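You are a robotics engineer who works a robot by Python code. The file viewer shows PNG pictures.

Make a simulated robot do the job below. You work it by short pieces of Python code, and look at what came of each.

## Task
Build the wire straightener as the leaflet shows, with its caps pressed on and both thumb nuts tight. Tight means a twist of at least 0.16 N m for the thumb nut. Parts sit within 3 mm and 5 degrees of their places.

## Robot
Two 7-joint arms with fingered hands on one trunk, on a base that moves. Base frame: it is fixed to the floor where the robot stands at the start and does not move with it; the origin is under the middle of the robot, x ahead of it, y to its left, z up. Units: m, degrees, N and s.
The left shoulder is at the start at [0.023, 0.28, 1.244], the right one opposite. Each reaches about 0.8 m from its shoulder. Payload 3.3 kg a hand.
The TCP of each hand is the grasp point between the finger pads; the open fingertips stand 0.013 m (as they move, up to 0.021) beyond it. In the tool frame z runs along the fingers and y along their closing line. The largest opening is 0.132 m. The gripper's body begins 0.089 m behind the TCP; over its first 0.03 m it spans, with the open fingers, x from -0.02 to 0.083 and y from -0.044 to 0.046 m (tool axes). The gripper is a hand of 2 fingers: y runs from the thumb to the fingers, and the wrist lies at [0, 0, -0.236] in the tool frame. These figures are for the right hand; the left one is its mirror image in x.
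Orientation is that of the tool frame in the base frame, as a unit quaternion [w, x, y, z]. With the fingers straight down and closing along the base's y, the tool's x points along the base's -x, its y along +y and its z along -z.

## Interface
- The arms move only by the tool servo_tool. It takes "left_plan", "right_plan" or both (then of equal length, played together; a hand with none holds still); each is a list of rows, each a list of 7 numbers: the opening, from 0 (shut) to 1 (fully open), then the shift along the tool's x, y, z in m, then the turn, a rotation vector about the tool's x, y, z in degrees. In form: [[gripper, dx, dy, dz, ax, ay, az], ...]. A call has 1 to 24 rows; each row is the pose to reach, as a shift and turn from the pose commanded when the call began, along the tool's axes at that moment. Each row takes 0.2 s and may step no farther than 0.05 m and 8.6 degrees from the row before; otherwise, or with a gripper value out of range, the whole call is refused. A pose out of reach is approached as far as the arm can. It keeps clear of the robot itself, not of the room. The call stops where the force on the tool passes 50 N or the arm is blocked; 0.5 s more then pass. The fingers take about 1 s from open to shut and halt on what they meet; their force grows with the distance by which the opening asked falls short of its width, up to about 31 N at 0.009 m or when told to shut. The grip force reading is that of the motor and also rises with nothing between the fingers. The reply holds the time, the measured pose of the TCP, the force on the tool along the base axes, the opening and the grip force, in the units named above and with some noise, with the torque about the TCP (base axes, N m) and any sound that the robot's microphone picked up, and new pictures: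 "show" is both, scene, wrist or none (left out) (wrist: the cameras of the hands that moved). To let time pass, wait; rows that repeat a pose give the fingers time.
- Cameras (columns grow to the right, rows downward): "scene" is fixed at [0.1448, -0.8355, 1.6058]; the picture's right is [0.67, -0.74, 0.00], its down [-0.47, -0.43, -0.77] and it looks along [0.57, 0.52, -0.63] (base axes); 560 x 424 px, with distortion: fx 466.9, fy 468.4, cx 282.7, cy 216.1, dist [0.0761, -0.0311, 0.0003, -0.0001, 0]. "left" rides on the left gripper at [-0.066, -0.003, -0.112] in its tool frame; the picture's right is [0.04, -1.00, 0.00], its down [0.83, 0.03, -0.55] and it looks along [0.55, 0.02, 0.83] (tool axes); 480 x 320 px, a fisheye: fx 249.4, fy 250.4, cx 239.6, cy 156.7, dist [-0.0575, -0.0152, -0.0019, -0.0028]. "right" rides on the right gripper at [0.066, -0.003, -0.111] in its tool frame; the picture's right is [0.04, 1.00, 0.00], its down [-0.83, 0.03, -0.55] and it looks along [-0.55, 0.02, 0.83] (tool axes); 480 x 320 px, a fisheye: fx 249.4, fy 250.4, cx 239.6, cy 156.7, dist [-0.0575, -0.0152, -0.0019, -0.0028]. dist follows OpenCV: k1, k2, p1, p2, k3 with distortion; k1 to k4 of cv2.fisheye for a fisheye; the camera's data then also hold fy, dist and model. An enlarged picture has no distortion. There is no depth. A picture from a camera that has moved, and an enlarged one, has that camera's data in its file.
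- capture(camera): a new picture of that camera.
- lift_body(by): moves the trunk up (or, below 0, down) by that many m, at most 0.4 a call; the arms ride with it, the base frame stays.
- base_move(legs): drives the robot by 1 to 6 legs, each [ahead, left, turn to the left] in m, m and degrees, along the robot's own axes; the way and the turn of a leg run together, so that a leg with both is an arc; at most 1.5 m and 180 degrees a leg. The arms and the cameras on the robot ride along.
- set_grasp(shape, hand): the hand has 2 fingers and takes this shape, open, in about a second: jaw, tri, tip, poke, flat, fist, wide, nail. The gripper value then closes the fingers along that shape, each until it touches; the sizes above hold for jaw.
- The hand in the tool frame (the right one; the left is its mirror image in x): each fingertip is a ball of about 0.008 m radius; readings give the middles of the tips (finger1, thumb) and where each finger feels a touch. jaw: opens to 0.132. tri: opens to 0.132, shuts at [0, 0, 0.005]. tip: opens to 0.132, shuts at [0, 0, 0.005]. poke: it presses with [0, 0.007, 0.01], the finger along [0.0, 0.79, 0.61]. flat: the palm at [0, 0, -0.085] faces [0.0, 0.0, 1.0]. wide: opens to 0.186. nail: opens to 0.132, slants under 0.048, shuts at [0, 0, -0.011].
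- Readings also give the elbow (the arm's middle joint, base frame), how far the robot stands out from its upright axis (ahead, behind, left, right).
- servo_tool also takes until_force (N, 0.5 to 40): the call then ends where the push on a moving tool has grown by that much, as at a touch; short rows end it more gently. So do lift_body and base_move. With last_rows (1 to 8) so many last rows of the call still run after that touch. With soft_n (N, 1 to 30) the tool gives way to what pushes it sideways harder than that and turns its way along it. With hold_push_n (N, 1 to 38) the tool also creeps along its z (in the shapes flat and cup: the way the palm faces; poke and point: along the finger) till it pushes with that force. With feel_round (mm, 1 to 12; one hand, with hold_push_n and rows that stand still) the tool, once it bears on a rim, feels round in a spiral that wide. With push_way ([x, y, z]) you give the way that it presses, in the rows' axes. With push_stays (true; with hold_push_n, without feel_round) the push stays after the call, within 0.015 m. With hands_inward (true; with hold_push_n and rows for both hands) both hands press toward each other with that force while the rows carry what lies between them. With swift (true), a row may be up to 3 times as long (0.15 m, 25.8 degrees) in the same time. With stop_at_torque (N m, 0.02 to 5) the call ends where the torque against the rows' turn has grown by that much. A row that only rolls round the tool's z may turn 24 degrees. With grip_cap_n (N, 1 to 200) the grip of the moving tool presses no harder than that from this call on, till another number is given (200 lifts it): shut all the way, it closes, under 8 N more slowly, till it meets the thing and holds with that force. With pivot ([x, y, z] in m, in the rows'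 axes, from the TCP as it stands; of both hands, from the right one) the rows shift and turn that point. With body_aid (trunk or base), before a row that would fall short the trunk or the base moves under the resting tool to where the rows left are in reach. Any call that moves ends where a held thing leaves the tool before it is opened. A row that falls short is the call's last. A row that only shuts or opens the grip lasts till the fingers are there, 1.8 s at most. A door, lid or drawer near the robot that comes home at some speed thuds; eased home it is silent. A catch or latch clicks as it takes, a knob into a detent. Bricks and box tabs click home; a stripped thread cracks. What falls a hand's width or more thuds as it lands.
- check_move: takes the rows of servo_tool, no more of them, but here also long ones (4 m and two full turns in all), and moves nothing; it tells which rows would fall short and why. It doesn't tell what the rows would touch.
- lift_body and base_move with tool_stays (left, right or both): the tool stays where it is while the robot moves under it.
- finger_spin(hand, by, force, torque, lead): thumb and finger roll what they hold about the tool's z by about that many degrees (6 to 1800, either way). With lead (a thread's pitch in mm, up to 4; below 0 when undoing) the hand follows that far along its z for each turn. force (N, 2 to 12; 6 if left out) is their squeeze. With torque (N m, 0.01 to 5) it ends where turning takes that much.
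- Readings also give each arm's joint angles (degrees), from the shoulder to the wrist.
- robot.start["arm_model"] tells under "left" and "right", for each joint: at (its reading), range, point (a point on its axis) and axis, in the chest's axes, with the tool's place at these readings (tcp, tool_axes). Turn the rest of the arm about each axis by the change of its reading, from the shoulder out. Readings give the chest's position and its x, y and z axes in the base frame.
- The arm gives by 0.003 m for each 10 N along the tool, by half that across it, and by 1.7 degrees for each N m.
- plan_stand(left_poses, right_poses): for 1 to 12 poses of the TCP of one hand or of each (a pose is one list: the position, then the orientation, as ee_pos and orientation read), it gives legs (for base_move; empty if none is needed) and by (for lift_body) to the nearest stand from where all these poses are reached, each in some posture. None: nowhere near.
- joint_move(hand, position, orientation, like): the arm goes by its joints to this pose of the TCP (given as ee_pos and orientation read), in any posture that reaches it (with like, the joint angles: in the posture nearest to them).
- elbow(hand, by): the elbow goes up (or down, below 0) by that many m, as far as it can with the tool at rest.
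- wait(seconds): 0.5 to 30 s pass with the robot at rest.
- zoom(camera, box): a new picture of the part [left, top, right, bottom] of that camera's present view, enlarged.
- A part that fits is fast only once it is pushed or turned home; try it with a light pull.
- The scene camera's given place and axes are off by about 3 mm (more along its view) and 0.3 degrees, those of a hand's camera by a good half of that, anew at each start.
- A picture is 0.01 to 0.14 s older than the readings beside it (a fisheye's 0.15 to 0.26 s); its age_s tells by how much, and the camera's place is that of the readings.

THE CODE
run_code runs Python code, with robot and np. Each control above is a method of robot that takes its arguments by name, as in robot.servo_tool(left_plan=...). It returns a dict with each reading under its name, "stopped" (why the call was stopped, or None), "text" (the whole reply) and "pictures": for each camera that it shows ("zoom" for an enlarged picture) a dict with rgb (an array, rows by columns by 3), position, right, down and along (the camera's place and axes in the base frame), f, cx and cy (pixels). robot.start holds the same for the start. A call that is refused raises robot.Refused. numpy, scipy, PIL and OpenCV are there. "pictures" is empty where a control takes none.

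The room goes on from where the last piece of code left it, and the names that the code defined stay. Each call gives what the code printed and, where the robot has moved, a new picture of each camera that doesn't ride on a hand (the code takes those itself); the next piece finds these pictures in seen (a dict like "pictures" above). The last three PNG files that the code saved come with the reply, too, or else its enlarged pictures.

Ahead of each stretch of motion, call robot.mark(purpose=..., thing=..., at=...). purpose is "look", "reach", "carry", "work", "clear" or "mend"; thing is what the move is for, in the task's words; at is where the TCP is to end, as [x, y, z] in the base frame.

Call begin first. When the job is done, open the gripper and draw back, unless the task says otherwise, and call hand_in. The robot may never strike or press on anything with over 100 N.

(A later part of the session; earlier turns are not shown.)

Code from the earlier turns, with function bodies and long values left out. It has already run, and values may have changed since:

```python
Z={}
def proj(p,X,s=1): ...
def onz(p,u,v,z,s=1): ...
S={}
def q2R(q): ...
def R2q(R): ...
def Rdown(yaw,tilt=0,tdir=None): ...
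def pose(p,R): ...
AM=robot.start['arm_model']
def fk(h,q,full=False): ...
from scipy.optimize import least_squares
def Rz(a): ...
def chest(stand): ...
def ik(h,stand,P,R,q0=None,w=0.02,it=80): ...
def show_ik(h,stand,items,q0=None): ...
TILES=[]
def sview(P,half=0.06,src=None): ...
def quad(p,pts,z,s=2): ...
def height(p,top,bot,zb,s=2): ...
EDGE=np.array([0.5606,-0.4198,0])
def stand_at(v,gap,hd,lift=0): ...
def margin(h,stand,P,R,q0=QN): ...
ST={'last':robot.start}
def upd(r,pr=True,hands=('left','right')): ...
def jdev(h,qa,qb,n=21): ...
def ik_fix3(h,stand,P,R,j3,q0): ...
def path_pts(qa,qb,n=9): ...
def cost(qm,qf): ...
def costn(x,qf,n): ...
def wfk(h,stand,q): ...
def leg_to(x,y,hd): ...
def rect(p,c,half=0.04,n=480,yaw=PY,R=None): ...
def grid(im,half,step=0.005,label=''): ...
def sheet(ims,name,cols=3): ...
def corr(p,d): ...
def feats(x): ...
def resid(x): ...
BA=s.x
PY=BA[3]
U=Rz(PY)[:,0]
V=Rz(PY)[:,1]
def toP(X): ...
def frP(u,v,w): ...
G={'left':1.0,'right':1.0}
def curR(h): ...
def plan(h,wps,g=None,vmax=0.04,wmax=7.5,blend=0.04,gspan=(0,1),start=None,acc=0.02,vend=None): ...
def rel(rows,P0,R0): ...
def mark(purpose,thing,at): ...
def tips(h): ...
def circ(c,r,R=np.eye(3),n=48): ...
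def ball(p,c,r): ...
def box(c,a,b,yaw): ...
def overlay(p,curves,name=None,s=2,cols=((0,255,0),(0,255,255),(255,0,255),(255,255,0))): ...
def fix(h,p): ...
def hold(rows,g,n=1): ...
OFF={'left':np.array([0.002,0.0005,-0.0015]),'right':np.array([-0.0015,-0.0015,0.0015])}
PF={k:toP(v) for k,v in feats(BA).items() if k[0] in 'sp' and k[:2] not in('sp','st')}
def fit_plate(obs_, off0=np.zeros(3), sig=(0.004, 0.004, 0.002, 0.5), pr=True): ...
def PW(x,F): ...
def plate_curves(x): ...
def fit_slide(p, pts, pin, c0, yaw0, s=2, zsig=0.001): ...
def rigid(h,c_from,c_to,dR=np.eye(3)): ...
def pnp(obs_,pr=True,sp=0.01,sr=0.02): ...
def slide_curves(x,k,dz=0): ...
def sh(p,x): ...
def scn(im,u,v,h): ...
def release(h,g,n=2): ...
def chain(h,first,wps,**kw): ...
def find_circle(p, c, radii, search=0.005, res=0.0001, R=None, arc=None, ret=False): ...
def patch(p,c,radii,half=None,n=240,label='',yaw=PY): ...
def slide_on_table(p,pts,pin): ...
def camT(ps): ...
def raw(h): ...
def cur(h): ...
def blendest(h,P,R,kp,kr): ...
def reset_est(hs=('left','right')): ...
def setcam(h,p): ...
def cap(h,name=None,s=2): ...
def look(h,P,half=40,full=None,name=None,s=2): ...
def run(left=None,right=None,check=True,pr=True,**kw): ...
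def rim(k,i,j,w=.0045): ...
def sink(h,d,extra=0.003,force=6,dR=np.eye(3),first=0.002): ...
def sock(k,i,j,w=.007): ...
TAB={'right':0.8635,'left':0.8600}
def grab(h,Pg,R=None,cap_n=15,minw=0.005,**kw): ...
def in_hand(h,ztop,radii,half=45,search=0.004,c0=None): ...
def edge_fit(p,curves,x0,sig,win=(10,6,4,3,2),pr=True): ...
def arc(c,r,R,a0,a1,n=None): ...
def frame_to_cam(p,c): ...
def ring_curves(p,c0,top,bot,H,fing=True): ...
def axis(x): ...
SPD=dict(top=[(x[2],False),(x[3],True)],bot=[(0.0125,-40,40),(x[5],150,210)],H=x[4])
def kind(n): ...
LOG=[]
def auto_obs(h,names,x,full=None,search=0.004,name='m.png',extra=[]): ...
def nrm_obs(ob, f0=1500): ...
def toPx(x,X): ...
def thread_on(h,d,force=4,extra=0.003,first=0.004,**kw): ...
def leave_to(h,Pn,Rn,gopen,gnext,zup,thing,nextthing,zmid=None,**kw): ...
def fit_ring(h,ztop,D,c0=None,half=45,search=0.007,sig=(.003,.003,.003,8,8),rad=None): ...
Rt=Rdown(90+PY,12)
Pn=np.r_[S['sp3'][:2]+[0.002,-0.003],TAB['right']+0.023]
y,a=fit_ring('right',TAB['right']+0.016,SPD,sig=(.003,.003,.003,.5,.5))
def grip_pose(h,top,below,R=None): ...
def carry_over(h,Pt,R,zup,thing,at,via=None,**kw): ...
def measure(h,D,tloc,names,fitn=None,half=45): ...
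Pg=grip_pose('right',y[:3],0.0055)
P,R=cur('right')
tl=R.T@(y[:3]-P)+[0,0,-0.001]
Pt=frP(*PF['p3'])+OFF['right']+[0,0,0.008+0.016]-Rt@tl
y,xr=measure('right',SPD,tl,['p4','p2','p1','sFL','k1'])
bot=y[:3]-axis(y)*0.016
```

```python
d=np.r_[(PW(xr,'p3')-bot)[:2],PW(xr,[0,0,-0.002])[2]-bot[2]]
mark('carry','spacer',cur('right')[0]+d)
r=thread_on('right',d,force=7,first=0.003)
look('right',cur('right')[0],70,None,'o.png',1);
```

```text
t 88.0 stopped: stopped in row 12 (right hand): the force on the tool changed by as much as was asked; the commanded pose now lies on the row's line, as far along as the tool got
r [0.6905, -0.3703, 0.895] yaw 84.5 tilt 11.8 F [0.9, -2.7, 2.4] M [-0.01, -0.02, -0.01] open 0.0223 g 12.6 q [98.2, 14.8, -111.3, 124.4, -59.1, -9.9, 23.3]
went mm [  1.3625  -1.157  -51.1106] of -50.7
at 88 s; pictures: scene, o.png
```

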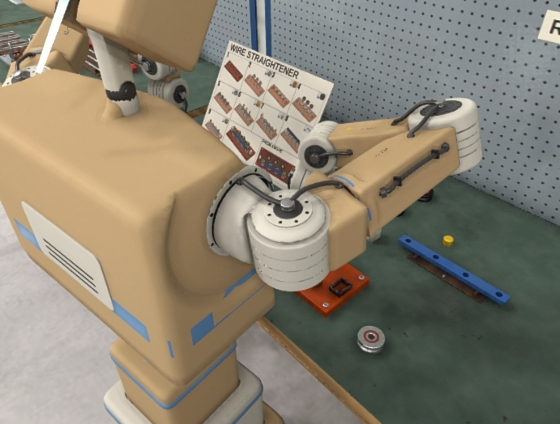

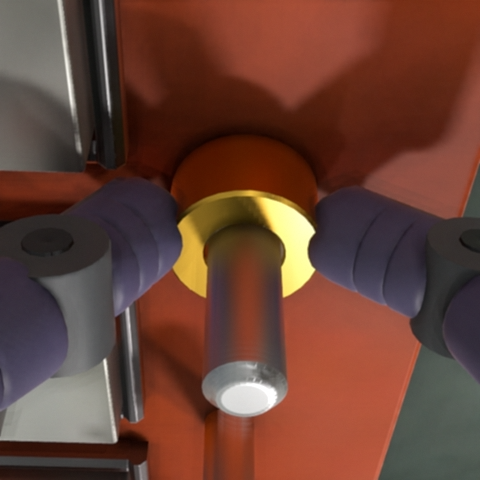

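```python
S['blk3']=np.array([1.2485,0.055,0.88]); S['bar']=np.array([0.910,-0.621,0.884])
AM['right']['range'][1][0]=-13; AM['left']['range'][1][0]=-13
def shoulder(h,st): 
    c,C=chest(st); return c+C@np.array([0.016,0.28 if h=='left' else -0.28,0])
def min_tilt(h,st,P,z=0.879,tilts=(0,10,20,30,40)):
    s=shoulder(h,st); a=np.degrees(np.arctan2(P[1]-s[1],P[0]-s[0]))
    for t in tilts:
        if min(margin(h,st,np.r_[P[:2],zz],Rdown(a+(0 if h=='right' else 180),t,a),[100,20,-110,80,-55,10,80 if h=='right' else 80]) for zz in (z,z+0.06))>3: return t
    return 99
PL={'k1':frP(*PF['k1']),'k2':frP(*PF['k2']),'k3':frP(*PF['k3']),'p1':frP(*PF['p1']),'p2':frP(*PF['p2']),'p3':frP(*PF['p3']),'p4':frP(*PF['p4'])}
for v,hd,lift in ((-0.06,20,-0.03),(-0.06,30,-0.03),(-0.1,30,-0.03),(-0.1,40,-0.03),(-0.14,40,-0.03),(-0.14,50,-0.03),(-0.14,50,0.05)):
    st=stand_at(v,0.14,hd,lift)
    print(v,hd,lift,np.round(st[:2],3),'sh',shoulder('right',st)[:2].round(2),{k:min_tilt('right',st,S[k]) for k in('blk1','blk2','st2','cap2','cap3','g1','g2','bar','nut2','st4')},'L',{k:min_tilt('left',st,S[k]) for k in('st1','cap1','nut1')})
    for t in (0,20,-20):
        print('    tilt',t,{k:int(min(margin('right',st,np.r_[P[:2],z],Rdown(84.6,t)) for z in(0.91,0.975))) for k,P in PL.items()})
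```

```text
-0.06 20 -0.03 [ 0.425 -0.367] sh [ 0.54 -0.62] {'blk1': 10, 'blk2': 30, 'st2': 99, 'cap2': 10, 'cap3': 0, 'g1': 30, 'g2': 0, 'bar': 0, 'nut2': 99, 'st4': 99} L {'st1': 10, 'cap1': 0, 'nut1': 0}
    tilt 0 {'k1': 3, 'k2': 16, 'k3': 14, 'p1': -18, 'p2': 5, 'p3': 15, 'p4': -4}
    tilt 20 {'k1': 21, 'k2': 12, 'k3': -6, 'p1': 11, 'p2': 14, 'p3': -9, 'p4': -45}
    tilt -20 {'k1': -45, 'k2': -12, 'k3': 8, 'p1': -67, 'p2': -34, 'p3': -3, 'p4': 9}
-0.06 30 -0.03 [ 0.425 -0.367] sh [ 0.59 -0.6 ] {'blk1': 0, 'blk2': 20, 'st2': 99, 'cap2': 0, 'cap3': 0, 'g1': 20, 'g2': 0, 'bar': 99, 'nut2': 99, 'st4': 99} L {'st1': 20, 'cap1': 0, 'nut1': 10}
    tilt 0 {'k1': 15, 'k2': 16, 'k3': 2, 'p1': 4, 'p2': 14, 'p3': 5, 'p4': -33}
    tilt 20 {'k1': 17, 'k2': -2, 'k3': -38, 'p1': 18, 'p2': 3, 'p3': -39, 'p4': -77}
    tilt -20 {'k1': -15, 'k2': 7, 'k3': 13, 'p1': -38, 'p2': -7, 'p3': 8, 'p4': 7}
-0.1 30 -0.03 [ 0.421 -0.407] sh [ 0.58 -0.64] {'blk1': 0, 'blk2': 20, 'st2': 99, 'cap2': 10, 'cap3': 0, 'g1': 20, 'g2': 0, 'bar': 99, 'nut2': 99, 'st4': 99} L {'st1': 30, 'cap1': 0, 'nut1': 10}
    tilt 0 {'k1': 8, 'k2': 16, 'k3': 11, 'p1': -8, 'p2': 8, 'p3': 15, 'p4': -9}
    tilt 20 {'k1': 20, 'k2': 9, 'k3': -18, 'p1': 14, 'p2': 13, 'p3': -15, 'p4': -56}
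    tilt -20 {'k1': -34, 'k2': -1, 'k3': 12, 'p1': -56, 'p2': -24, 'p3': 2, 'p4': 12}
-0.1 40 -0.03 [ 0.421 -0.407] sh [ 0.62 -0.6 ] {'blk1': 0, 'blk2': 10, 'st2': 99, 'cap2': 0, 'cap3': 99, 'g1': 10, 'g2': 0, 'bar': 99, 'nut2': 40, 'st4': 99} L {'st1': 40, 'cap1': 10, 'nut1': 30}
    tilt 0 {'k1': 15, 'k2': 15, 'k3': -5, 'p1': 9, 'p2': 16, 'p3': 4, 'p4': -37}
    tilt 20 {'k1': 14, 'k2': -10, 'k3': -50, 'p1': 18, 'p2': 2, 'p3': -44, 'p4': -87}
    tilt -20 {'k1': -3, 'k2': 12, 'k3': 13, 'p1': -26, 'p2': 2, 'p3': 13, 'p4': 6}
-0.14 40 -0.03 [ 0.417 -0.447] sh [ 0.62 -0.64] {'blk1': 0, 'blk2': 10, 'st2': 99, 'cap2': 0, 'cap3': 0, 'g1': 20, 'g2': 0, 'bar': 99, 'nut2': 99, 'st4': 99} L {'st1': 40, 'cap1': 10, 'nut1': 30}
    tilt 0 {'k1': 14, 'k2': 15, 'k3': 9, 'p1': 2, 'p2': 13, 'p3': 15, 'p4': -12}
    tilt 20 {'k1': 18, 'k2': 7, 'k3': -28, 'p1': 17, 'p2': 12, 'p3': -18, 'p4': -63}
    tilt -20 {'k1': -22, 'k2': 5, 'k3': 13, 'p1': -44, 'p2': -12, 'p3': 7, 'p4': 14}
-0.14 50 -0.03 [ 0.417 -0.447] sh [ 0.65 -0.61] {'blk1': 0, 'blk2': 0, 'st2': 40, 'cap2': 0, 'cap3': 99, 'g1': 10, 'g2': 0, 'bar': 99, 'nut2': 40, 'st4': 99} L {'st1': 99, 'cap1': 20, 'nut1': 40}
    tilt 0 {'k1': 14, 'k2': 14, 'k3': -11, 'p1': 14, 'p2': 15, 'p3': 3, 'p4': -41}
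    tilt 20 {'k1': 12, 'k2': -17, 'k3': -60, 'p1': 17, 'p2': -1, 'p3': -48, 'p4': -93}
    tilt -20 {'k1': 6, 'k2': 12, 'k3': 13, 'p1': -13, 'p2': 9, 'p3': 14, 'p4': 5}
-0.14 50 0.05 [ 0.417 -0.447] sh [ 0.65 -0.61] {'blk1': 0, 'blk2': 10, 'st2': 99, 'cap2': 0, 'cap3': 0, 'g1': 10, 'g2': 0, 'bar': 0, 'nut2': 40, 'st4': 99} L {'st1': 99, 'cap1': 20, 'nut1': 99}
    tilt 0 {'k1': 15, 'k2': 14, 'k3': -2, 'p1': 14, 'p2': 15, 'p3': 6, 'p4': -31}
    tilt 20 {'k1': 17, 'k2': -4, 'k3': -49, 'p1': 17, 'p2': 5, 'p3': -37, 'p4': -84}
    tilt -20 {'k1': 5, 'k2': 11, 'k3': 12, 'p1': -16, 'p2': 7, 'p3': 13, 'p4': 10}
at 88 s; pictures: none, as the robot has not moved
```

```python
P,R=cur('right'); Pw=np.array([0.80,-0.60,1.0])
mark('clear','spacer',Pw)
r=run(right=chain('right',release('right',0.27),[(np.r_[P[:2],0.985],None),(Pw,Rdown(47))],g=0.55,gspan=(0.4,0.9),blend=0.035,vmax=0.035))
reset_est(['left'])
P,R=cur('left')
y,a=fit_ring('left',TAB['left']+0.016,SPD,c0=np.r_[S['sp2'][:2]+OFF['left'][:2],TAB['left']+0.016],half=35,sig=(.003,.003,.003,.5,.5))
Pg=grip_pose('left',y[:3],0.0055,Rdown(90+PY))+[0,0,0.005]
mark('reach','spacer',Pg)
r=run(left=plan('left',[(Pg,Rdown(90+PY))],vmax=0.02,acc=0.01))
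y,b=fit_ring('left',None,SPD,c0=y[:3],sig=(.003,.003,.003,.5,.5)); sheet([a,b],'m.png')
```

```text
t 93.2 stopped: None
r [0.8001, -0.5972, 0.9982] yaw 46.9 tilt 0.3 F [0.2, 0.8, 0.0] M [0.01, -0.02, 0.0] open 0.0717 g 0.3 q [120.6, 42.7, -118.9, 109.2, -75.3, 17.6, 18.3]
top [0.6996 0.0006 0.8752] tilt 0.8 0.1 in tool mm [ 1.8331 -1.1608 53.0089]
t 94.7 stopped: None
l [0.7008, 0.0005, 0.8809] yaw 84.4 tilt 0.2 F [-0.5, 0.3, -0.4] M [0.0, -0.02, 0.0] open 0.0451 g 0.1 q [102.4, 42.8, -121.2, 126.2, -66.3, -6.6, -17.7]
top [0.6987 0.0009 0.8755] tilt 0.3 -0.0 in tool mm [-0.1586  1.2448  4.6028]
at 95 s; pictures: scene, m.png
```

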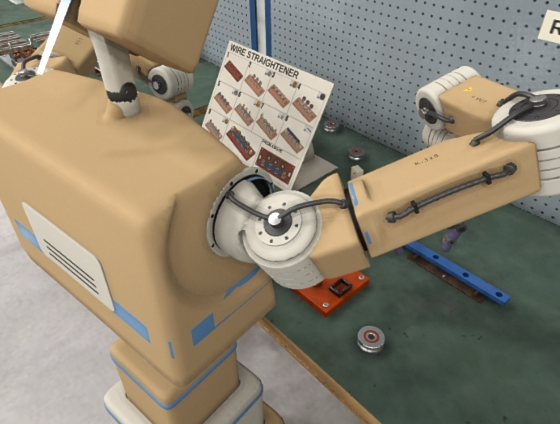

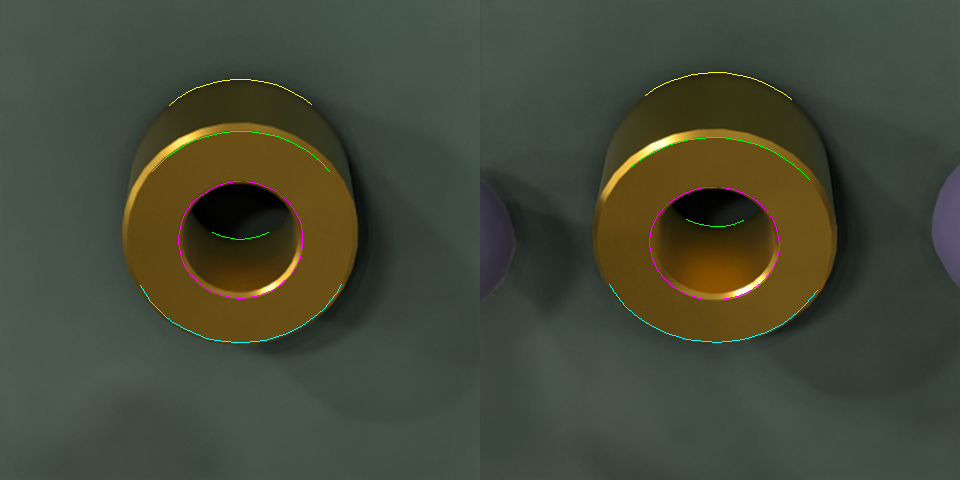

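```python
def reach(h,wps):
    rows=[(G[h],np.array(P),R) for P,R in wps]
    t=robot.check_move(**{h+'_plan':rel(rows,*cur(h))})['text'].split('\n')[0]; print(t); return 'every row' in t
Pt=frP(*PF['p2'])+OFF['left']; Rv=Rdown(90+PY)
ok=reach('left',[(cur('left')[0]+[0,0,0.1],Rv),(Pt+[0,0,0.06],Rv),(Pt+[0.003,-0.004,0.02],Rv),(Pt+[0.003,-0.004,-0.033],Rv)])
if ok:
    Pg=grip_pose('left',y[:3],0.0055); mark('reach','spacer',Pg)
    r=grab('left',Pg,cap_n=12)
    P,R=cur('left'); tl=R.T@(y[:3]-P)+[0,0,-0.001]
    Pt=Pt+[0,0,0.008+0.016]-Rv@tl
    r=carry_over('left',Pt,Rv,0.98,'spacer',Pt-[0,0,0.052])
    y,xl=measure('left',SPD,tl,['p1','p3','p4','sFR','k3'])
    bot=y[:3]-axis(y)*0.016; print('to tip mm',(PW(xl,'p2')-bot)*1000)
```

```text
every row is in reach
t 97.8 stopped: None
l [0.6992, 0.0, 0.8759] yaw 84.4 tilt 0.2 F [0.1, 1.5, -0.2] M [-0.01, -0.02, 0.03] open 0.0209 g 12.2 q [101.6, 42.8, -121.4, 126.2, -66.0, -7.6, -17.7]
t 101.6 stopped: None
l [0.698, -0.2965, 0.9432] yaw 85.0 tilt 0.2 F [0.1, -0.6, -0.4] M [-0.01, -0.01, 0.0] open 0.0209 g 12.2 q [109.2, -14.0, -106.4, 97.2, -67.1, 14.8, 14.7]
top [ 0.6985 -0.2961  0.9437] tilt 0.3 -0.0 in tool mm [-0.3056 -0.2964 -0.0615]
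plate off mm [ 1.6707 -3.2908 -3.8798] dyaw -1.06 res px [-1.4 -0.1  5.9  1.3 -0.5 -0.1 -3.3 -0.9 -0.7 -0.5]
to tip mm [ 0.2294 -1.7213 -7.9997]
at 102 s; pictures: scene, m2.png, m.png
```

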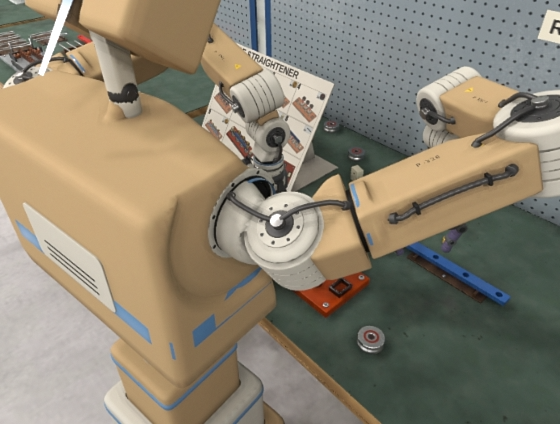

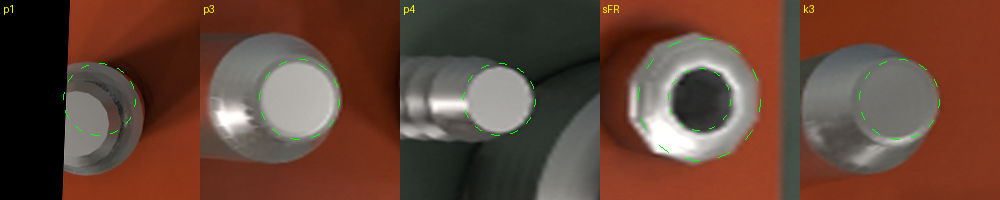

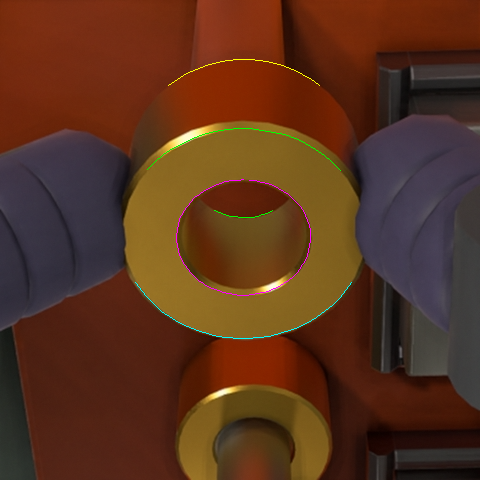

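```python
ob=LOG[-1][1]
def nudge(ob,i,px,py,x):
    p,n,u,v,s=ob[i]; c=onz(p,u,v,PW(x,n)[2])-(py-99.5)*0.00009*U-(px-99.5)*0.00009*V; ob[i]=(p,n,*proj(p,c)[0],1)
nudge(ob,0,76,124,np.r_[OFF['left'],0])
xl=fit_plate(nrm_obs(ob),OFF['left'])
d=np.r_[(PW(xl,'p2')-bot)[:2],PW(xl,[0,0,-0.002])[2]-bot[2]]; print(d*1000)
if np.linalg.norm(d[:2])<0.003:
    mark('carry','spacer',cur('left')[0]+d)
    r=thread_on('left',d,force=7,first=0.003)
    look('left',cur('left')[0],70,None,'o.png',1);
```

```text
plate off mm [ 0.8693 -0.9207 -2.3524] dyaw -0.48 res px [-0.1  0.4  0.1 -1.1 -0.3  2.7 -1.4  0.8  1.3 -3. ]
[ -0.9623   0.4214 -51.238 ]
t 104.5 stopped: None
l [0.6983, -0.2976, 0.8927] yaw 85.0 tilt 0.2 F [-0.1, 0.7, 3.3] M [0.0, 0.03, 0.03] open 0.0217 g 9.6 q [102.1, -15.8, -112.3, 94.0, -64.0, 8.9, 12.9]
went mm [ -0.6482  -0.0829 -53.2619] of -51.2
at 105 s; pictures: scene, o.png
```

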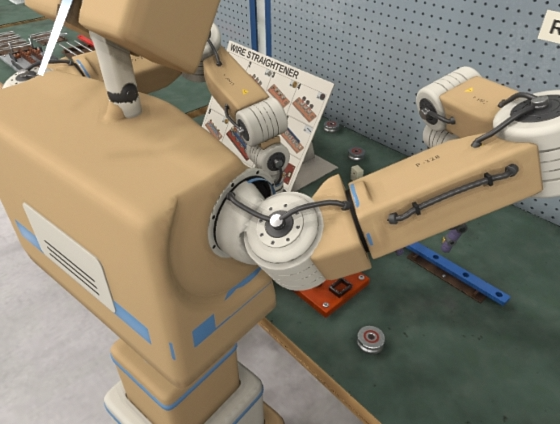

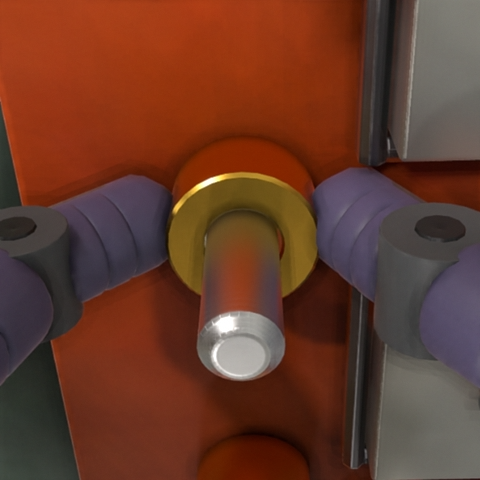

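```python
OFF['left']=np.array([0.001,-0.0005,-0.0022]); TAB['left']=0.8595
Pn=np.r_[S['sp1'][:2]+[0.001,0],TAB['left']+0.022]
r=leave_to('left',Pn,Rv,0.27,0.36,0.985,'spacer','spacer',zmid=0.95)
y,a=fit_ring('left',TAB['left']+0.016,SPD,sig=(.003,.003,.003,.5,.5)); sheet([a],'m0.png')
assert np.linalg.norm(y[:2]-cur('left')[0][:2])<0.006 and abs(y[2]-0.8755)<0.003
Pg=grip_pose('left',y[:3],0.0055); mark('reach','spacer',Pg)
r=grab('left',Pg,cap_n=12)
P,R=cur('left'); tl=R.T@(y[:3]-P)
Pt=frP(*PF['p1'])+OFF['left']+[0,0,0.007+0.016]-Rv@tl
r=carry_over('left',Pt,Rv,0.98,'spacer',Pt-[0,0,0.07])
y,xl=measure('left',SPD,tl,['sFL','sBL','p2','p3','p4'])
bot=y[:3]-axis(y)*0.016; print('to tip mm',(PW(xl,'p1')-bot)*1000)
```

```text
t 110.2 stopped: None
l [0.6857, 0.08, 0.8814] yaw 84.6 tilt 0.3 F [0.4, 0.5, 1.0] M [0.0, -0.01, -0.02] open 0.0462 g 0.1 q [104.3, 61.1, -123.1, 125.9, -68.6, -6.9, -35.9]
top [0.6876 0.0762 0.8757] tilt 0.5 0.1 in tool mm [ 2.4917 -2.1607  5.7643]
t 113.2 stopped: None
l [0.6876, 0.0759, 0.8748] yaw 84.6 tilt 0.4 F [-0.1, 0.8, 0.2] M [0.0, -0.02, 0.01] open 0.0202 g 12.7 q [102.8, 59.7, -123.0, 125.0, -67.5, -7.8, -35.4]
t 117.1 stopped: None
l [0.7044, -0.2247, 0.9601] yaw 84.6 tilt 0.2 F [-0.8, -0.8, -0.3] M [0.04, 0.0, 0.04] open 0.0203 g 12.0 q [112.2, -0.1, -107.1, 111.6, -66.5, 13.6, 13.9]
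top [ 0.7019 -0.2237  0.9616] tilt 0.4 -0.9 in tool mm [-0.4653  2.4627 -1.1214]
plate off mm [ 1.3249 -0.7547 -2.7551] dyaw -0.17 res px [-2.4  0.5  1.5  0.9  1.4 -0.8  0.4 -1.6 -0.8  0.6]
to tip mm [ 2.6442 -0.488  -7.4467]
at 117 s; pictures: scene, m0.png, m2.png, m.png
```

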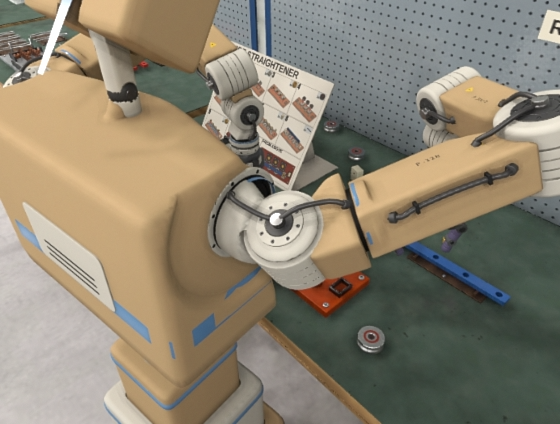

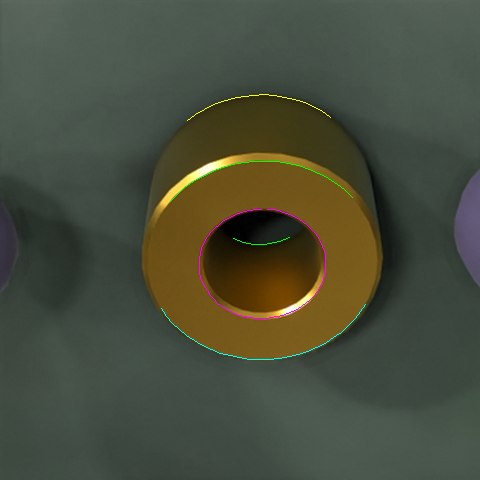

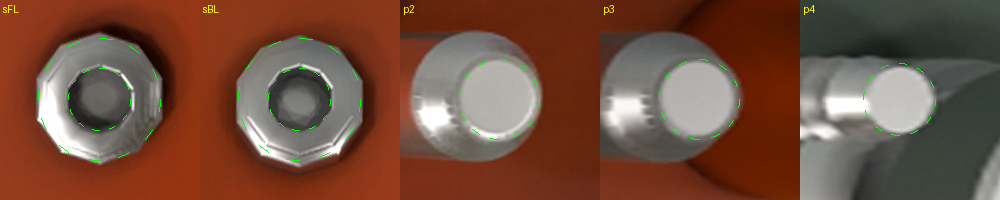

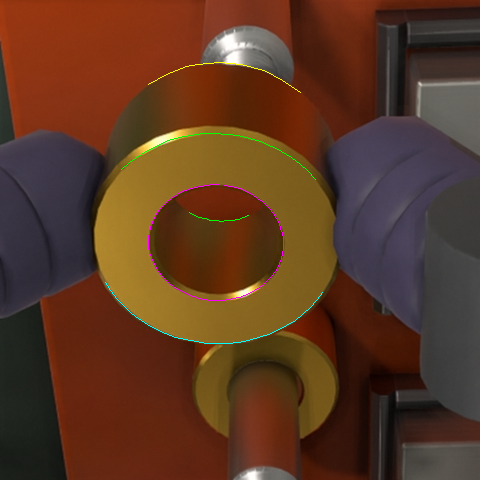

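```python
d=np.r_[(PW(xl,'p1')-bot)[:2],PW(xl,[0,0,-0.002])[2]-bot[2]]
mark('carry','spacer',cur('left')[0]+d)
r=thread_on('left',d,force=7,first=0.004,extra=0.002)
look('left',cur('left')[0],70,None,'o.png',1);
```

```text
t 121.0 stopped: stopped in row 16 (left hand): the force on the tool changed by as much as was asked; the commanded pose now lies on the row's line, as far along as the tool got
l [0.7069, -0.2242, 0.8929] yaw 84.6 tilt 0.0 F [-1.1, 1.7, 1.9] M [0.07, -0.03, 0.01] open 0.0191 g 11.8 q [102.6, -2.7, -114.1, 106.6, -63.3, 4.3, 10.4]
went mm [  2.6116   0.2184 -67.6131] of -69.5
at 121 s; pictures: scene, o.png
```

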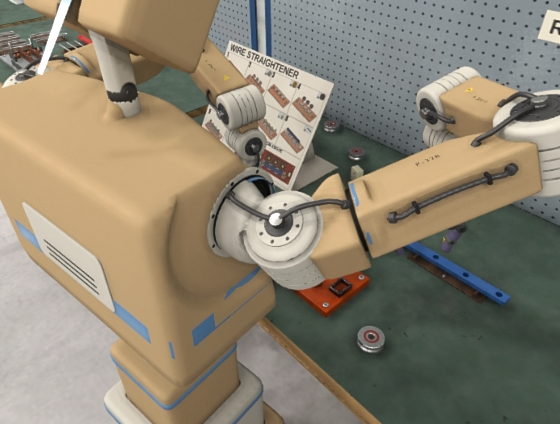

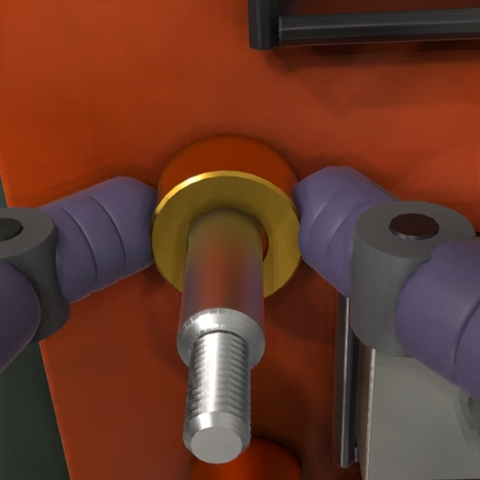

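```python
P,R=cur('left'); Pw=np.array([0.745,0.03,1.02])
mark('clear','spacer',Pw)
r=run(left=chain('left',release('left',0.27),[(np.r_[P[:2],0.99],None),(Pw,Rv)],g=0.55,gspan=(0.4,0.9),blend=0.035,vmax=0.035))
B=(0.412,-0.44,40,0)
print('gap',(EDGE-np.r_[B[:2],0])@U)
def stand_now():
    r=ST['last']; return (*r['robot x, y, heading'],-0.525-r['trunk travel left (down, up)'][0])
def after_drive(h,st):
    s0=stand_now(); P,R=cur(h); return np.r_[st[:2],0]+Rz(st[2]-s0[2])@(P-np.r_[s0[:2],0])
def drive(*stands,**kw):
    x0,y0,h0=ST['last']['robot x, y, heading']; legs=[]
    for st in stands:
        th=st[2]-h0; d=Rz(-h0-th/2)@np.array([st[0]-x0,st[1]-y0,0])/np.sinc(np.radians(th/2)/np.pi)
        legs.append([float(d[0]),float(d[1]),float(th)]); x0,y0,h0=st[:3]
    r=upd(robot.base_move(legs=legs,**kw)); reset_est(); print('base',r['robot x, y, heading'],r['trunk travel left (down, up)']); return r
mark('reach','black roller',after_drive('right',B))
r=drive(B)
f=cap('right','wr.png',2)
```

```text
t 125.6 stopped: None
l [0.746, 0.0292, 1.019] yaw 84.6 tilt 0.2 F [-0.4, 0.6, 0.3] M [0.03, -0.01, 0.01] open 0.0719 g 0.0 q [129.1, 44.4, -122.5, 119.8, -73.3, 20.7, -26.7]
gap 0.1460576094130113
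t 128.1 stopped: None
l [0.4735, 0.0198, 1.0194] yaw 122.6 tilt 0.2 F [0.1, 0.1, 0.0] M [0.0, -0.01, -0.02] open 0.0724 g 0.1 q [129.2, 44.4, -122.5, 119.8, -73.3, 20.7, -26.6]
r [0.9036, -0.4385, 0.9985] yaw 85.1 tilt 0.3 F [0.6, 0.0, -0.2] M [-0.02, 0.01, 0.05] open 0.0717 g 0.2 q [120.6, 42.8, -118.9, 109.2, -75.2, 17.5, 18.3]
base [0.4095, -0.4415, 39.6] [-0.521, 0.24]
at 128 s; pictures: scene, wr.png
```

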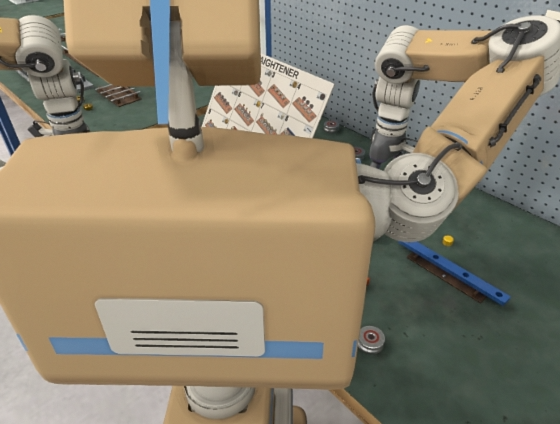

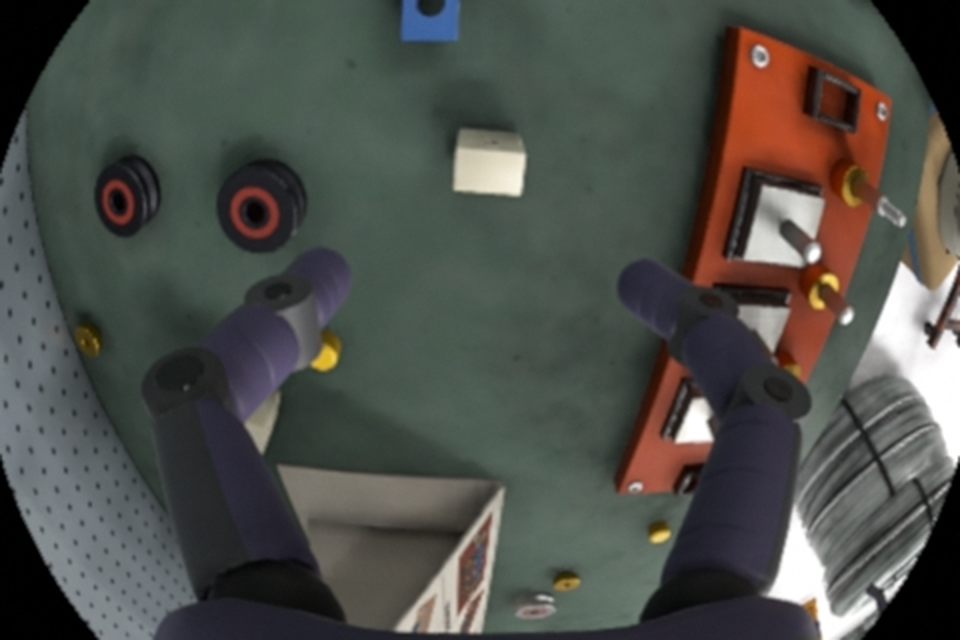

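```python
p=Z['K1']=look('right',S['blk1'],35,f)
c1=find_circle(p,np.r_[S['blk1'][:2],0.8835],[0.0088,0.0135],0.008); print(c1)
p2=Z['K2']=look('right',S['blk2'],30,f); c2=find_circle(p2,np.r_[S['blk2'][:2],0.8835],[0.0088,0.0135],0.008); print(c2)
Z['G2']=look('right',np.r_[S['g2'][:2],0.89],35,f)
sheet([p['rgb'],grid(rect(p,c1,0.03,480,PY),0.03,step=0.001*5),Z['G2']['rgb']],'m.png')
```

```text
[ 1.0223 -0.4232  0.8835]
[ 1.1226 -0.445   0.8835]
at 128 s; pictures: m.png
```

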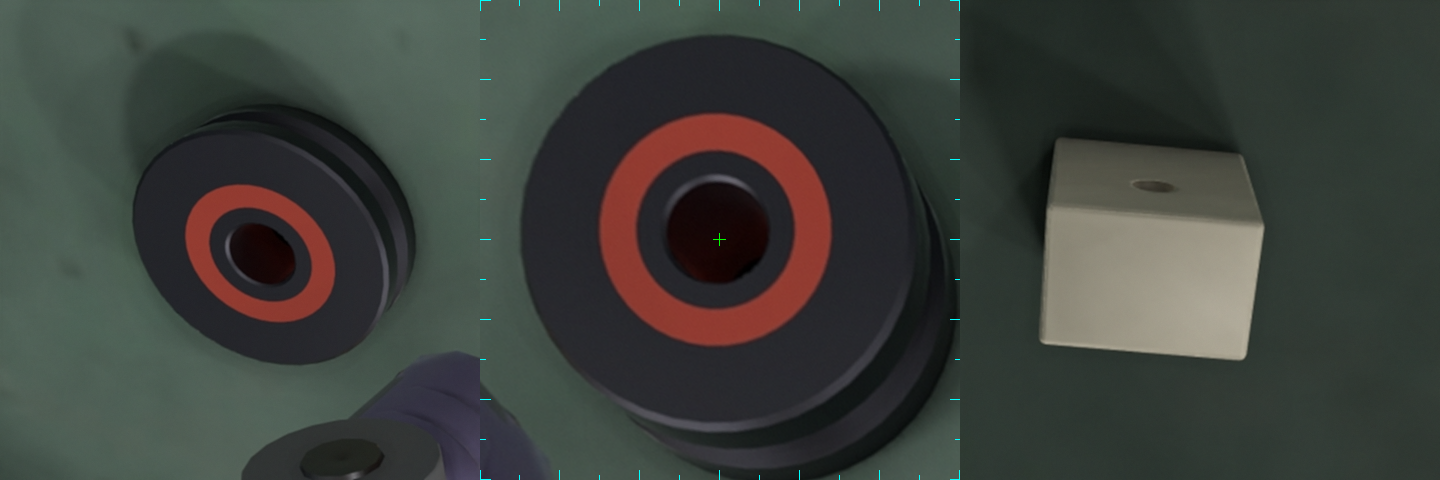

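```python
RR_=[0.00985,0.0145]
c1=find_circle(p,np.r_[S['blk1'][:2],0.8835],RR_,0.008); c2=find_circle(p2,np.r_[S['blk2'][:2],0.8835],RR_,0.008); print(c1,c2)
Pn=np.r_[c1[:2],0.8875]; mark('reach','black roller',Pn-[0,0,0.009])
r=run(right=plan('right',[(Pn+[-0.005,0,0.05],Rv),(Pn,Rv)],vmax=0.03,blend=0.04))
pt=Z['K3']=look('right',c1,75); c0=find_circle(pt,c1,RR_,0.007); F=frame_to_cam(pt,c0); print(c0)
sheet([pt['rgb'],grid(rect(pt,c0,0.04,480,PY),0.04)],'m.png')
```

```text
[ 1.0236 -0.4228  0.8835] [ 1.1242 -0.4452  0.8835]
t 130.2 stopped: None
r [1.0239, -0.4247, 0.8863] yaw 84.6 tilt 0.2 F [0.1, 0.3, 0.9] M [0.0, -0.02, 0.02] open 0.0718 g 0.0 q [98.4, 32.0, -124.8, 63.0, -64.6, 19.2, -11.1]
[ 1.0237 -0.4234  0.8835]
at 130 s; pictures: scene, m.png
```

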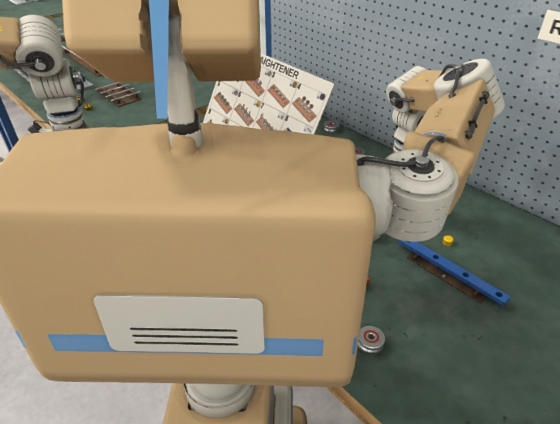

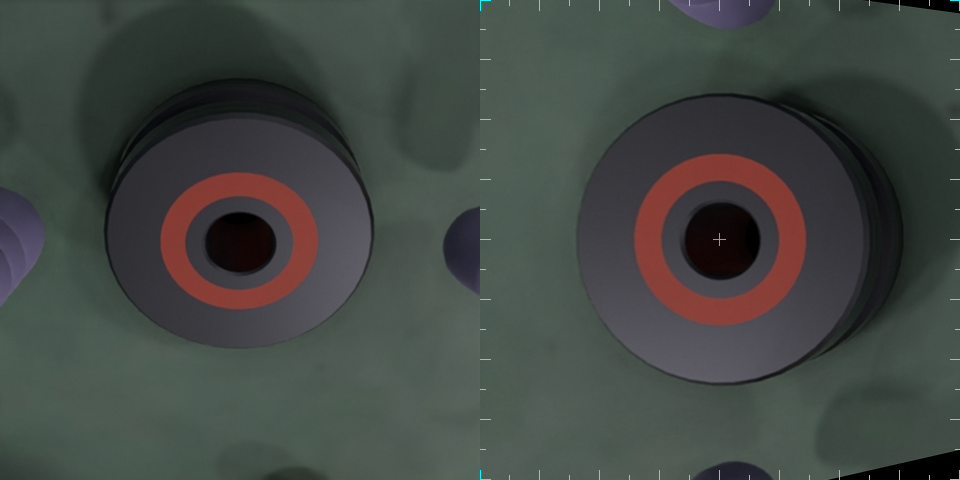

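```python
def best_tile(P):
    b=None
    for t in TILES:
        q=corr(t,BA[22:28]); uv=proj(q,P)[0]; H,W=t['rgb'].shape[:2]; e=max(abs(uv[0]-W/2)/W,abs(uv[1]-H/2)/H)
        if b is None or e<b[0]: b=(e,q)
    return b[1]
ims=[]
for k in ('blk1','blk2','st4','st1'):
    q=best_tile(S[k]); z=0.8805; c=find_circle(q,np.r_[S[k][:2],z],RR_,0.005,res=0.00015); F=frame_to_cam(q,c)
    cv=lambda x:[arc(np.r_[x[:2],z],x[2],F,0,355),arc(np.r_[x[:2],z],x[3],F,0,355),arc(np.r_[x[:2],z],x[4],F,120,240),arc(np.r_[x[:2],z-x[5]],x[4]+0.0006,F,-40,40)]
    x=edge_fit(q,cv,[c[0],c[1],0.0099,0.0146,0.0244,0.019],[.001,.001,.0005,.0005,.001,.003],win=(5,3,2),pr=False); print(k,x*1000); ims.append(overlay(q,cv(x),s=0.8))
F=frame_to_cam(pt,c0); z=0.8835
cv=lambda x:[arc(np.r_[x[:2],z],x[2],F,0,355),arc(np.r_[x[:2],z],x[3],F,0,355),arc(np.r_[x[:2],z],x[4],F,120,240),arc(np.r_[x[:2],z-x[5]],x[4]+0.0006,F,-40,40)]
x=edge_fit(pt,cv,[c0[0],c0[1],0.0097,0.0143,0.0239,0.019],[.001,.001,.0005,.0005,.001,.003],win=(5,3,2)); print('hand',x*1000,pt['position'])
sheet(ims,'m.png',cols=2)
```

```text
blk1 [1022.348  -420.355     9.8635   14.4946   23.9964   19.5819]
blk2 [1122.7501 -442.8366    9.867    14.4971   23.9834   19.564 ]
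st4 [ 647.1687 -597.34      9.9731   14.4099   24.1335   18.895 ]
st1 [858.5457  87.6792   9.9947  14.3597  24.0443  20.4011]
edge fit med res 0.02 px
hand [1023.7904 -423.4762    9.7994   14.2966   24.0028   18.939 ] [ 1.0208 -0.4902  0.9981]
at 130 s; pictures: m.png
```

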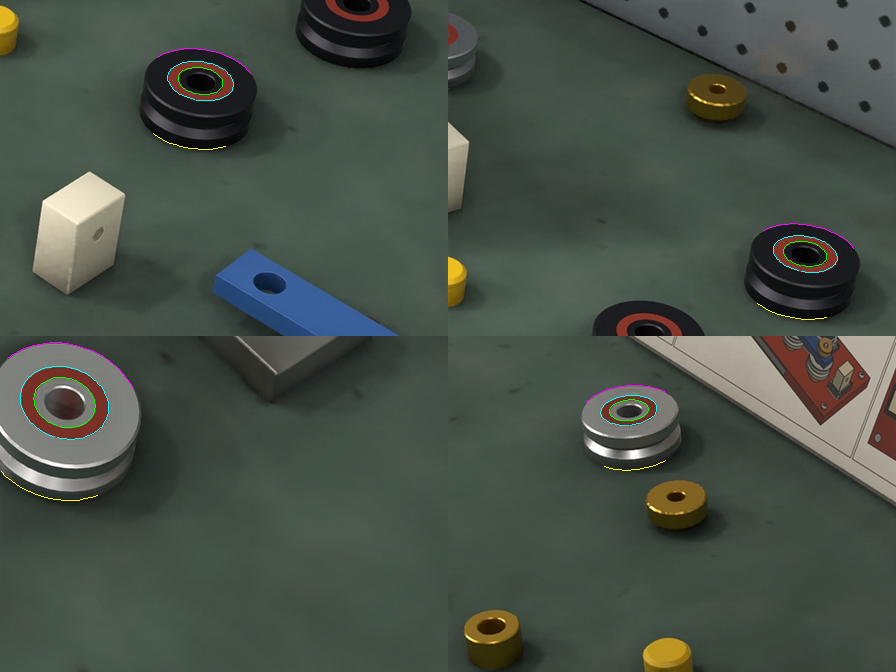

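```python
RR_=[0.00992,0.01444]
ROD=dict(top=[(0.00992,True),(0.01444,True)],bot=[(0.0246,-35,35)],H=0.0194)
def refine_model():
    names=[n for n in PF]; idx={n:i for i,n in enumerate(names)}; P0=np.array([PF0[n] for n in names])
    sg=np.array([[.001,.001,.001] if n[0]=='k' else [.0003,.0003,.0004] for n in names])
    def f(x):
        Pn=P0+x[:P0.size].reshape(-1,3); e=list((x[:P0.size].reshape(-1,3)/sg).ravel())
        e+=[(Pn[idx['k1'],2]-Pn[idx['k2'],2])/.0001,(Pn[idx['k3'],2]-Pn[idx['k2'],2])/.0001]
        for j,(h,ob) in enumerate(LOG):
            d=x[P0.size+6*j:P0.size+6*j+6]; e+=list(d[:3]/0.004)+list(d[3:]/0.005)
            for p,n,u,v,s in nrm_obs(ob): e+=list((proj(corr(p,d),frP(*Pn[idx[n]]),s)[0]-[u,v])/1.0)
        return e
    r=least_squares(f,np.zeros(P0.size+6*len(LOG)),x_scale=0.001,loss='soft_l1')
    for n in names: PF[n]=P0[idx[n]]+r.x[3*idx[n]:3*idx[n]+3]
    print({n:np.round((PF[n]-PF0[n])*1000,2).tolist() for n in names})
PF0={k:v.copy() for k,v in PF.items()}
refine_model()
y,a=fit_ring('right',0.8824,ROD,half=75,sig=(.003,.003,.003,.5,.5))
Pg=grip_pose('right',y[:3],0.0095); mark('reach','black roller',Pg)
r=grab('right',Pg,cap_n=15,minw=0.03)
P,R=cur('right'); tl=R.T@(y[:3]-P)
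OFF['right']=np.array([0.0,-0.002,0.001])
Pt=frP(*PF['k3'])+OFF['right']+[0,0,0.008+0.02]-Rv@tl
r=carry_over('right',Pt,Rv,0.965,'black roller',Pt-[0,0,0.04])
f=cap('right','wr.png',1.5)
y,xr=measure('right',ROD,tl,['p4','p2','p1','k1','sFL'],half=75)
bot=y[:3]-axis(y)*0.02; print('to tip mm',(PW(xr,'k3')-bot)*1000)
```

```text
{'sFR': [0.19, -0.03, -0.05], 'sBR': [-0.03, -0.06, -0.03], 'sFL': [0.26, 0.05, 0.05], 'sBL': [-0.1, 0.03, -0.07], 'p1': [0.18, -0.01, -0.06], 'p2': [-0.31, -0.04, 0.09], 'p3': [-0.15, 0.02, 0.2], 'p4': [-0.02, 0.05, -0.27], 'k1': [0.38, -0.39, 0.17], 'k2': [-0.06, 0.5, 0.18], 'k3': [-0.23, -0.51, 0.18]}
top [ 1.0238 -0.4229  0.8825] tilt -0.3 -0.1 in tool mm [-1.0175  0.0936  4.2375]
t 132.8 stopped: None
r [1.0245, -0.4239, 0.8769] yaw 84.4 tilt 0.1 F [0.7, 0.2, -0.4] M [0.0, 0.01, 0.01] open 0.0449 g 14.7 q [96.9, 31.4, -124.8, 61.8, -63.6, 18.9, -11.2]
t 135.7 stopped: None
r [0.7351, -0.4099, 0.9489] yaw 84.4 tilt 0.2 F [0.4, 0.1, -1.9] M [-0.01, -0.01, -0.02] open 0.0442 g 15.0 q [110.2, 23.2, -111.1, 135.0, -68.4, 3.3, 64.8]
top [ 0.7346 -0.41    0.9529] tilt -0.9 -0.4 in tool mm [ 0.3842  0.7362 -4.1626]
plate off mm [ 1.1862 -2.8326  0.5771] dyaw 0.19 res px [-0.1  0.3  1.6  0.1  0.4  0.4 -2.   0.1 -0.1 -1.6]
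to tip mm [ 2.3214  0.3814 -8.0467]
at 136 s; pictures: scene, wr.png, m2.png, m.png
```

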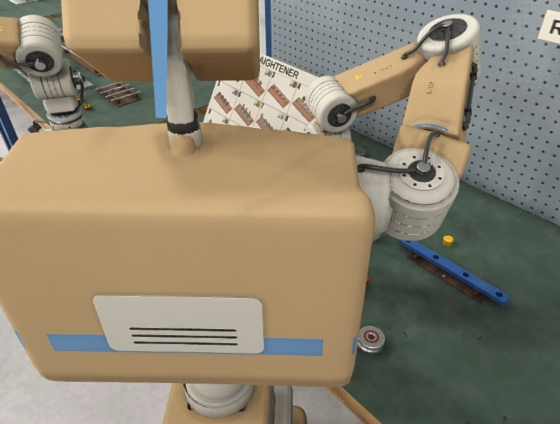

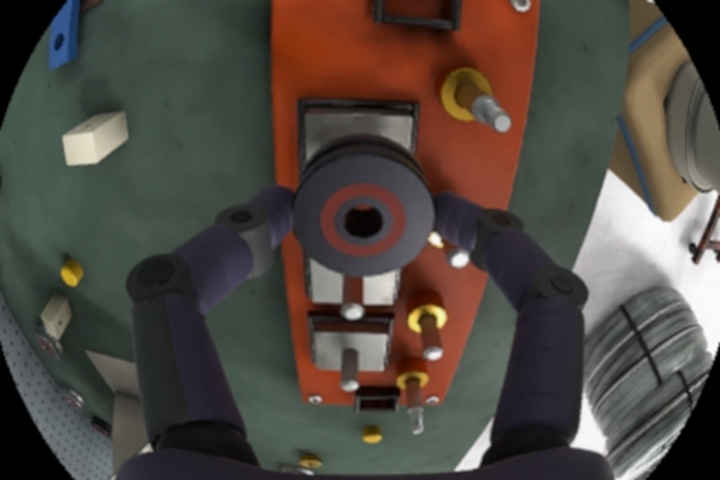

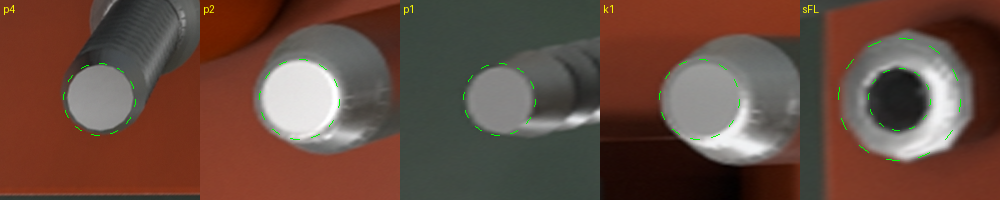

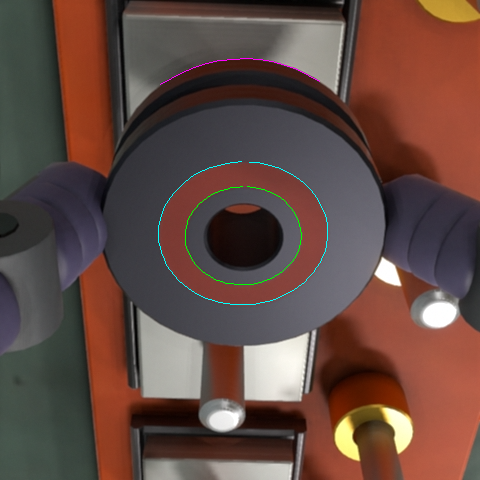

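```python
d=np.r_[(PW(xr,'k3')-bot)[:2],PW(xr,[0,0,0.013])[2]-bot[2]]
mark('carry','black roller',cur('right')[0]+d)
r=thread_on('right',d,force=7,first=0.004,extra=0.002)
look('right',cur('right')[0],75,None,'o.png',1);
```

```text
t 138.6 stopped: stopped in row 10 (right hand): the force on the tool changed by as much as was asked; the commanded pose now lies on the row's line, as far along as the tool got
r [0.7387, -0.4085, 0.912] yaw 84.4 tilt 0.1 F [-1.1, -0.4, -0.7] M [-0.02, 0.05, -0.02] open 0.0442 g 15.0 q [104.6, 22.2, -115.3, 131.5, -66.7, -3.4, 61.3]
went mm [  3.2976   1.2268 -36.6989] of -38.4
at 139 s; pictures: scene, o.png
```

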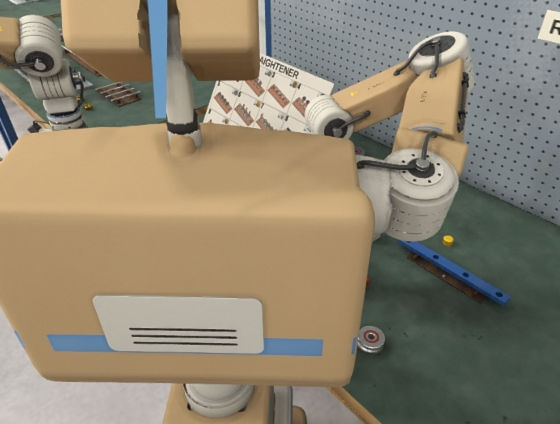

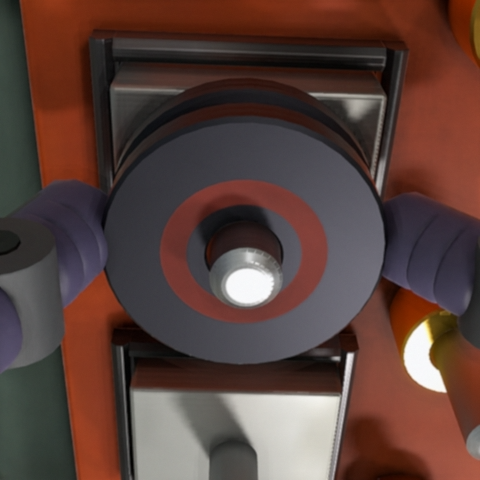

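```python
R2_=Rdown(21,13); Pn=np.r_[c2[:2],0.8825]-R2_@[0,0,0.005]
r=leave_to('right',Pn,R2_,0.46,0.55,0.975,'black roller','black roller',zmid=0.94)
y,a=fit_ring('right',0.8824,ROD,c0=np.r_[c2[:2],0.8824],half=75,sig=(.003,.003,.003,.5,.5)); sheet([a],'m.png')
f=cap('right','wr.png',1.5)
```

```text
t 143.7 stopped: None
r [1.1238, -0.4434, 0.8851] yaw 21.2 tilt 12.7 F [-0.3, 0.5, 0.5] M [0.01, -0.04, -0.04] open 0.072 g 0.1 q [93.9, 34.0, -123.9, 48.0, -55.9, 14.8, 40.1]
top [ 1.1234 -0.4459  0.8842] tilt -0.1 0.0 in tool mm [ 1.1179 -1.505   1.6155]
at 144 s; pictures: scene, m.png, wr.png
```

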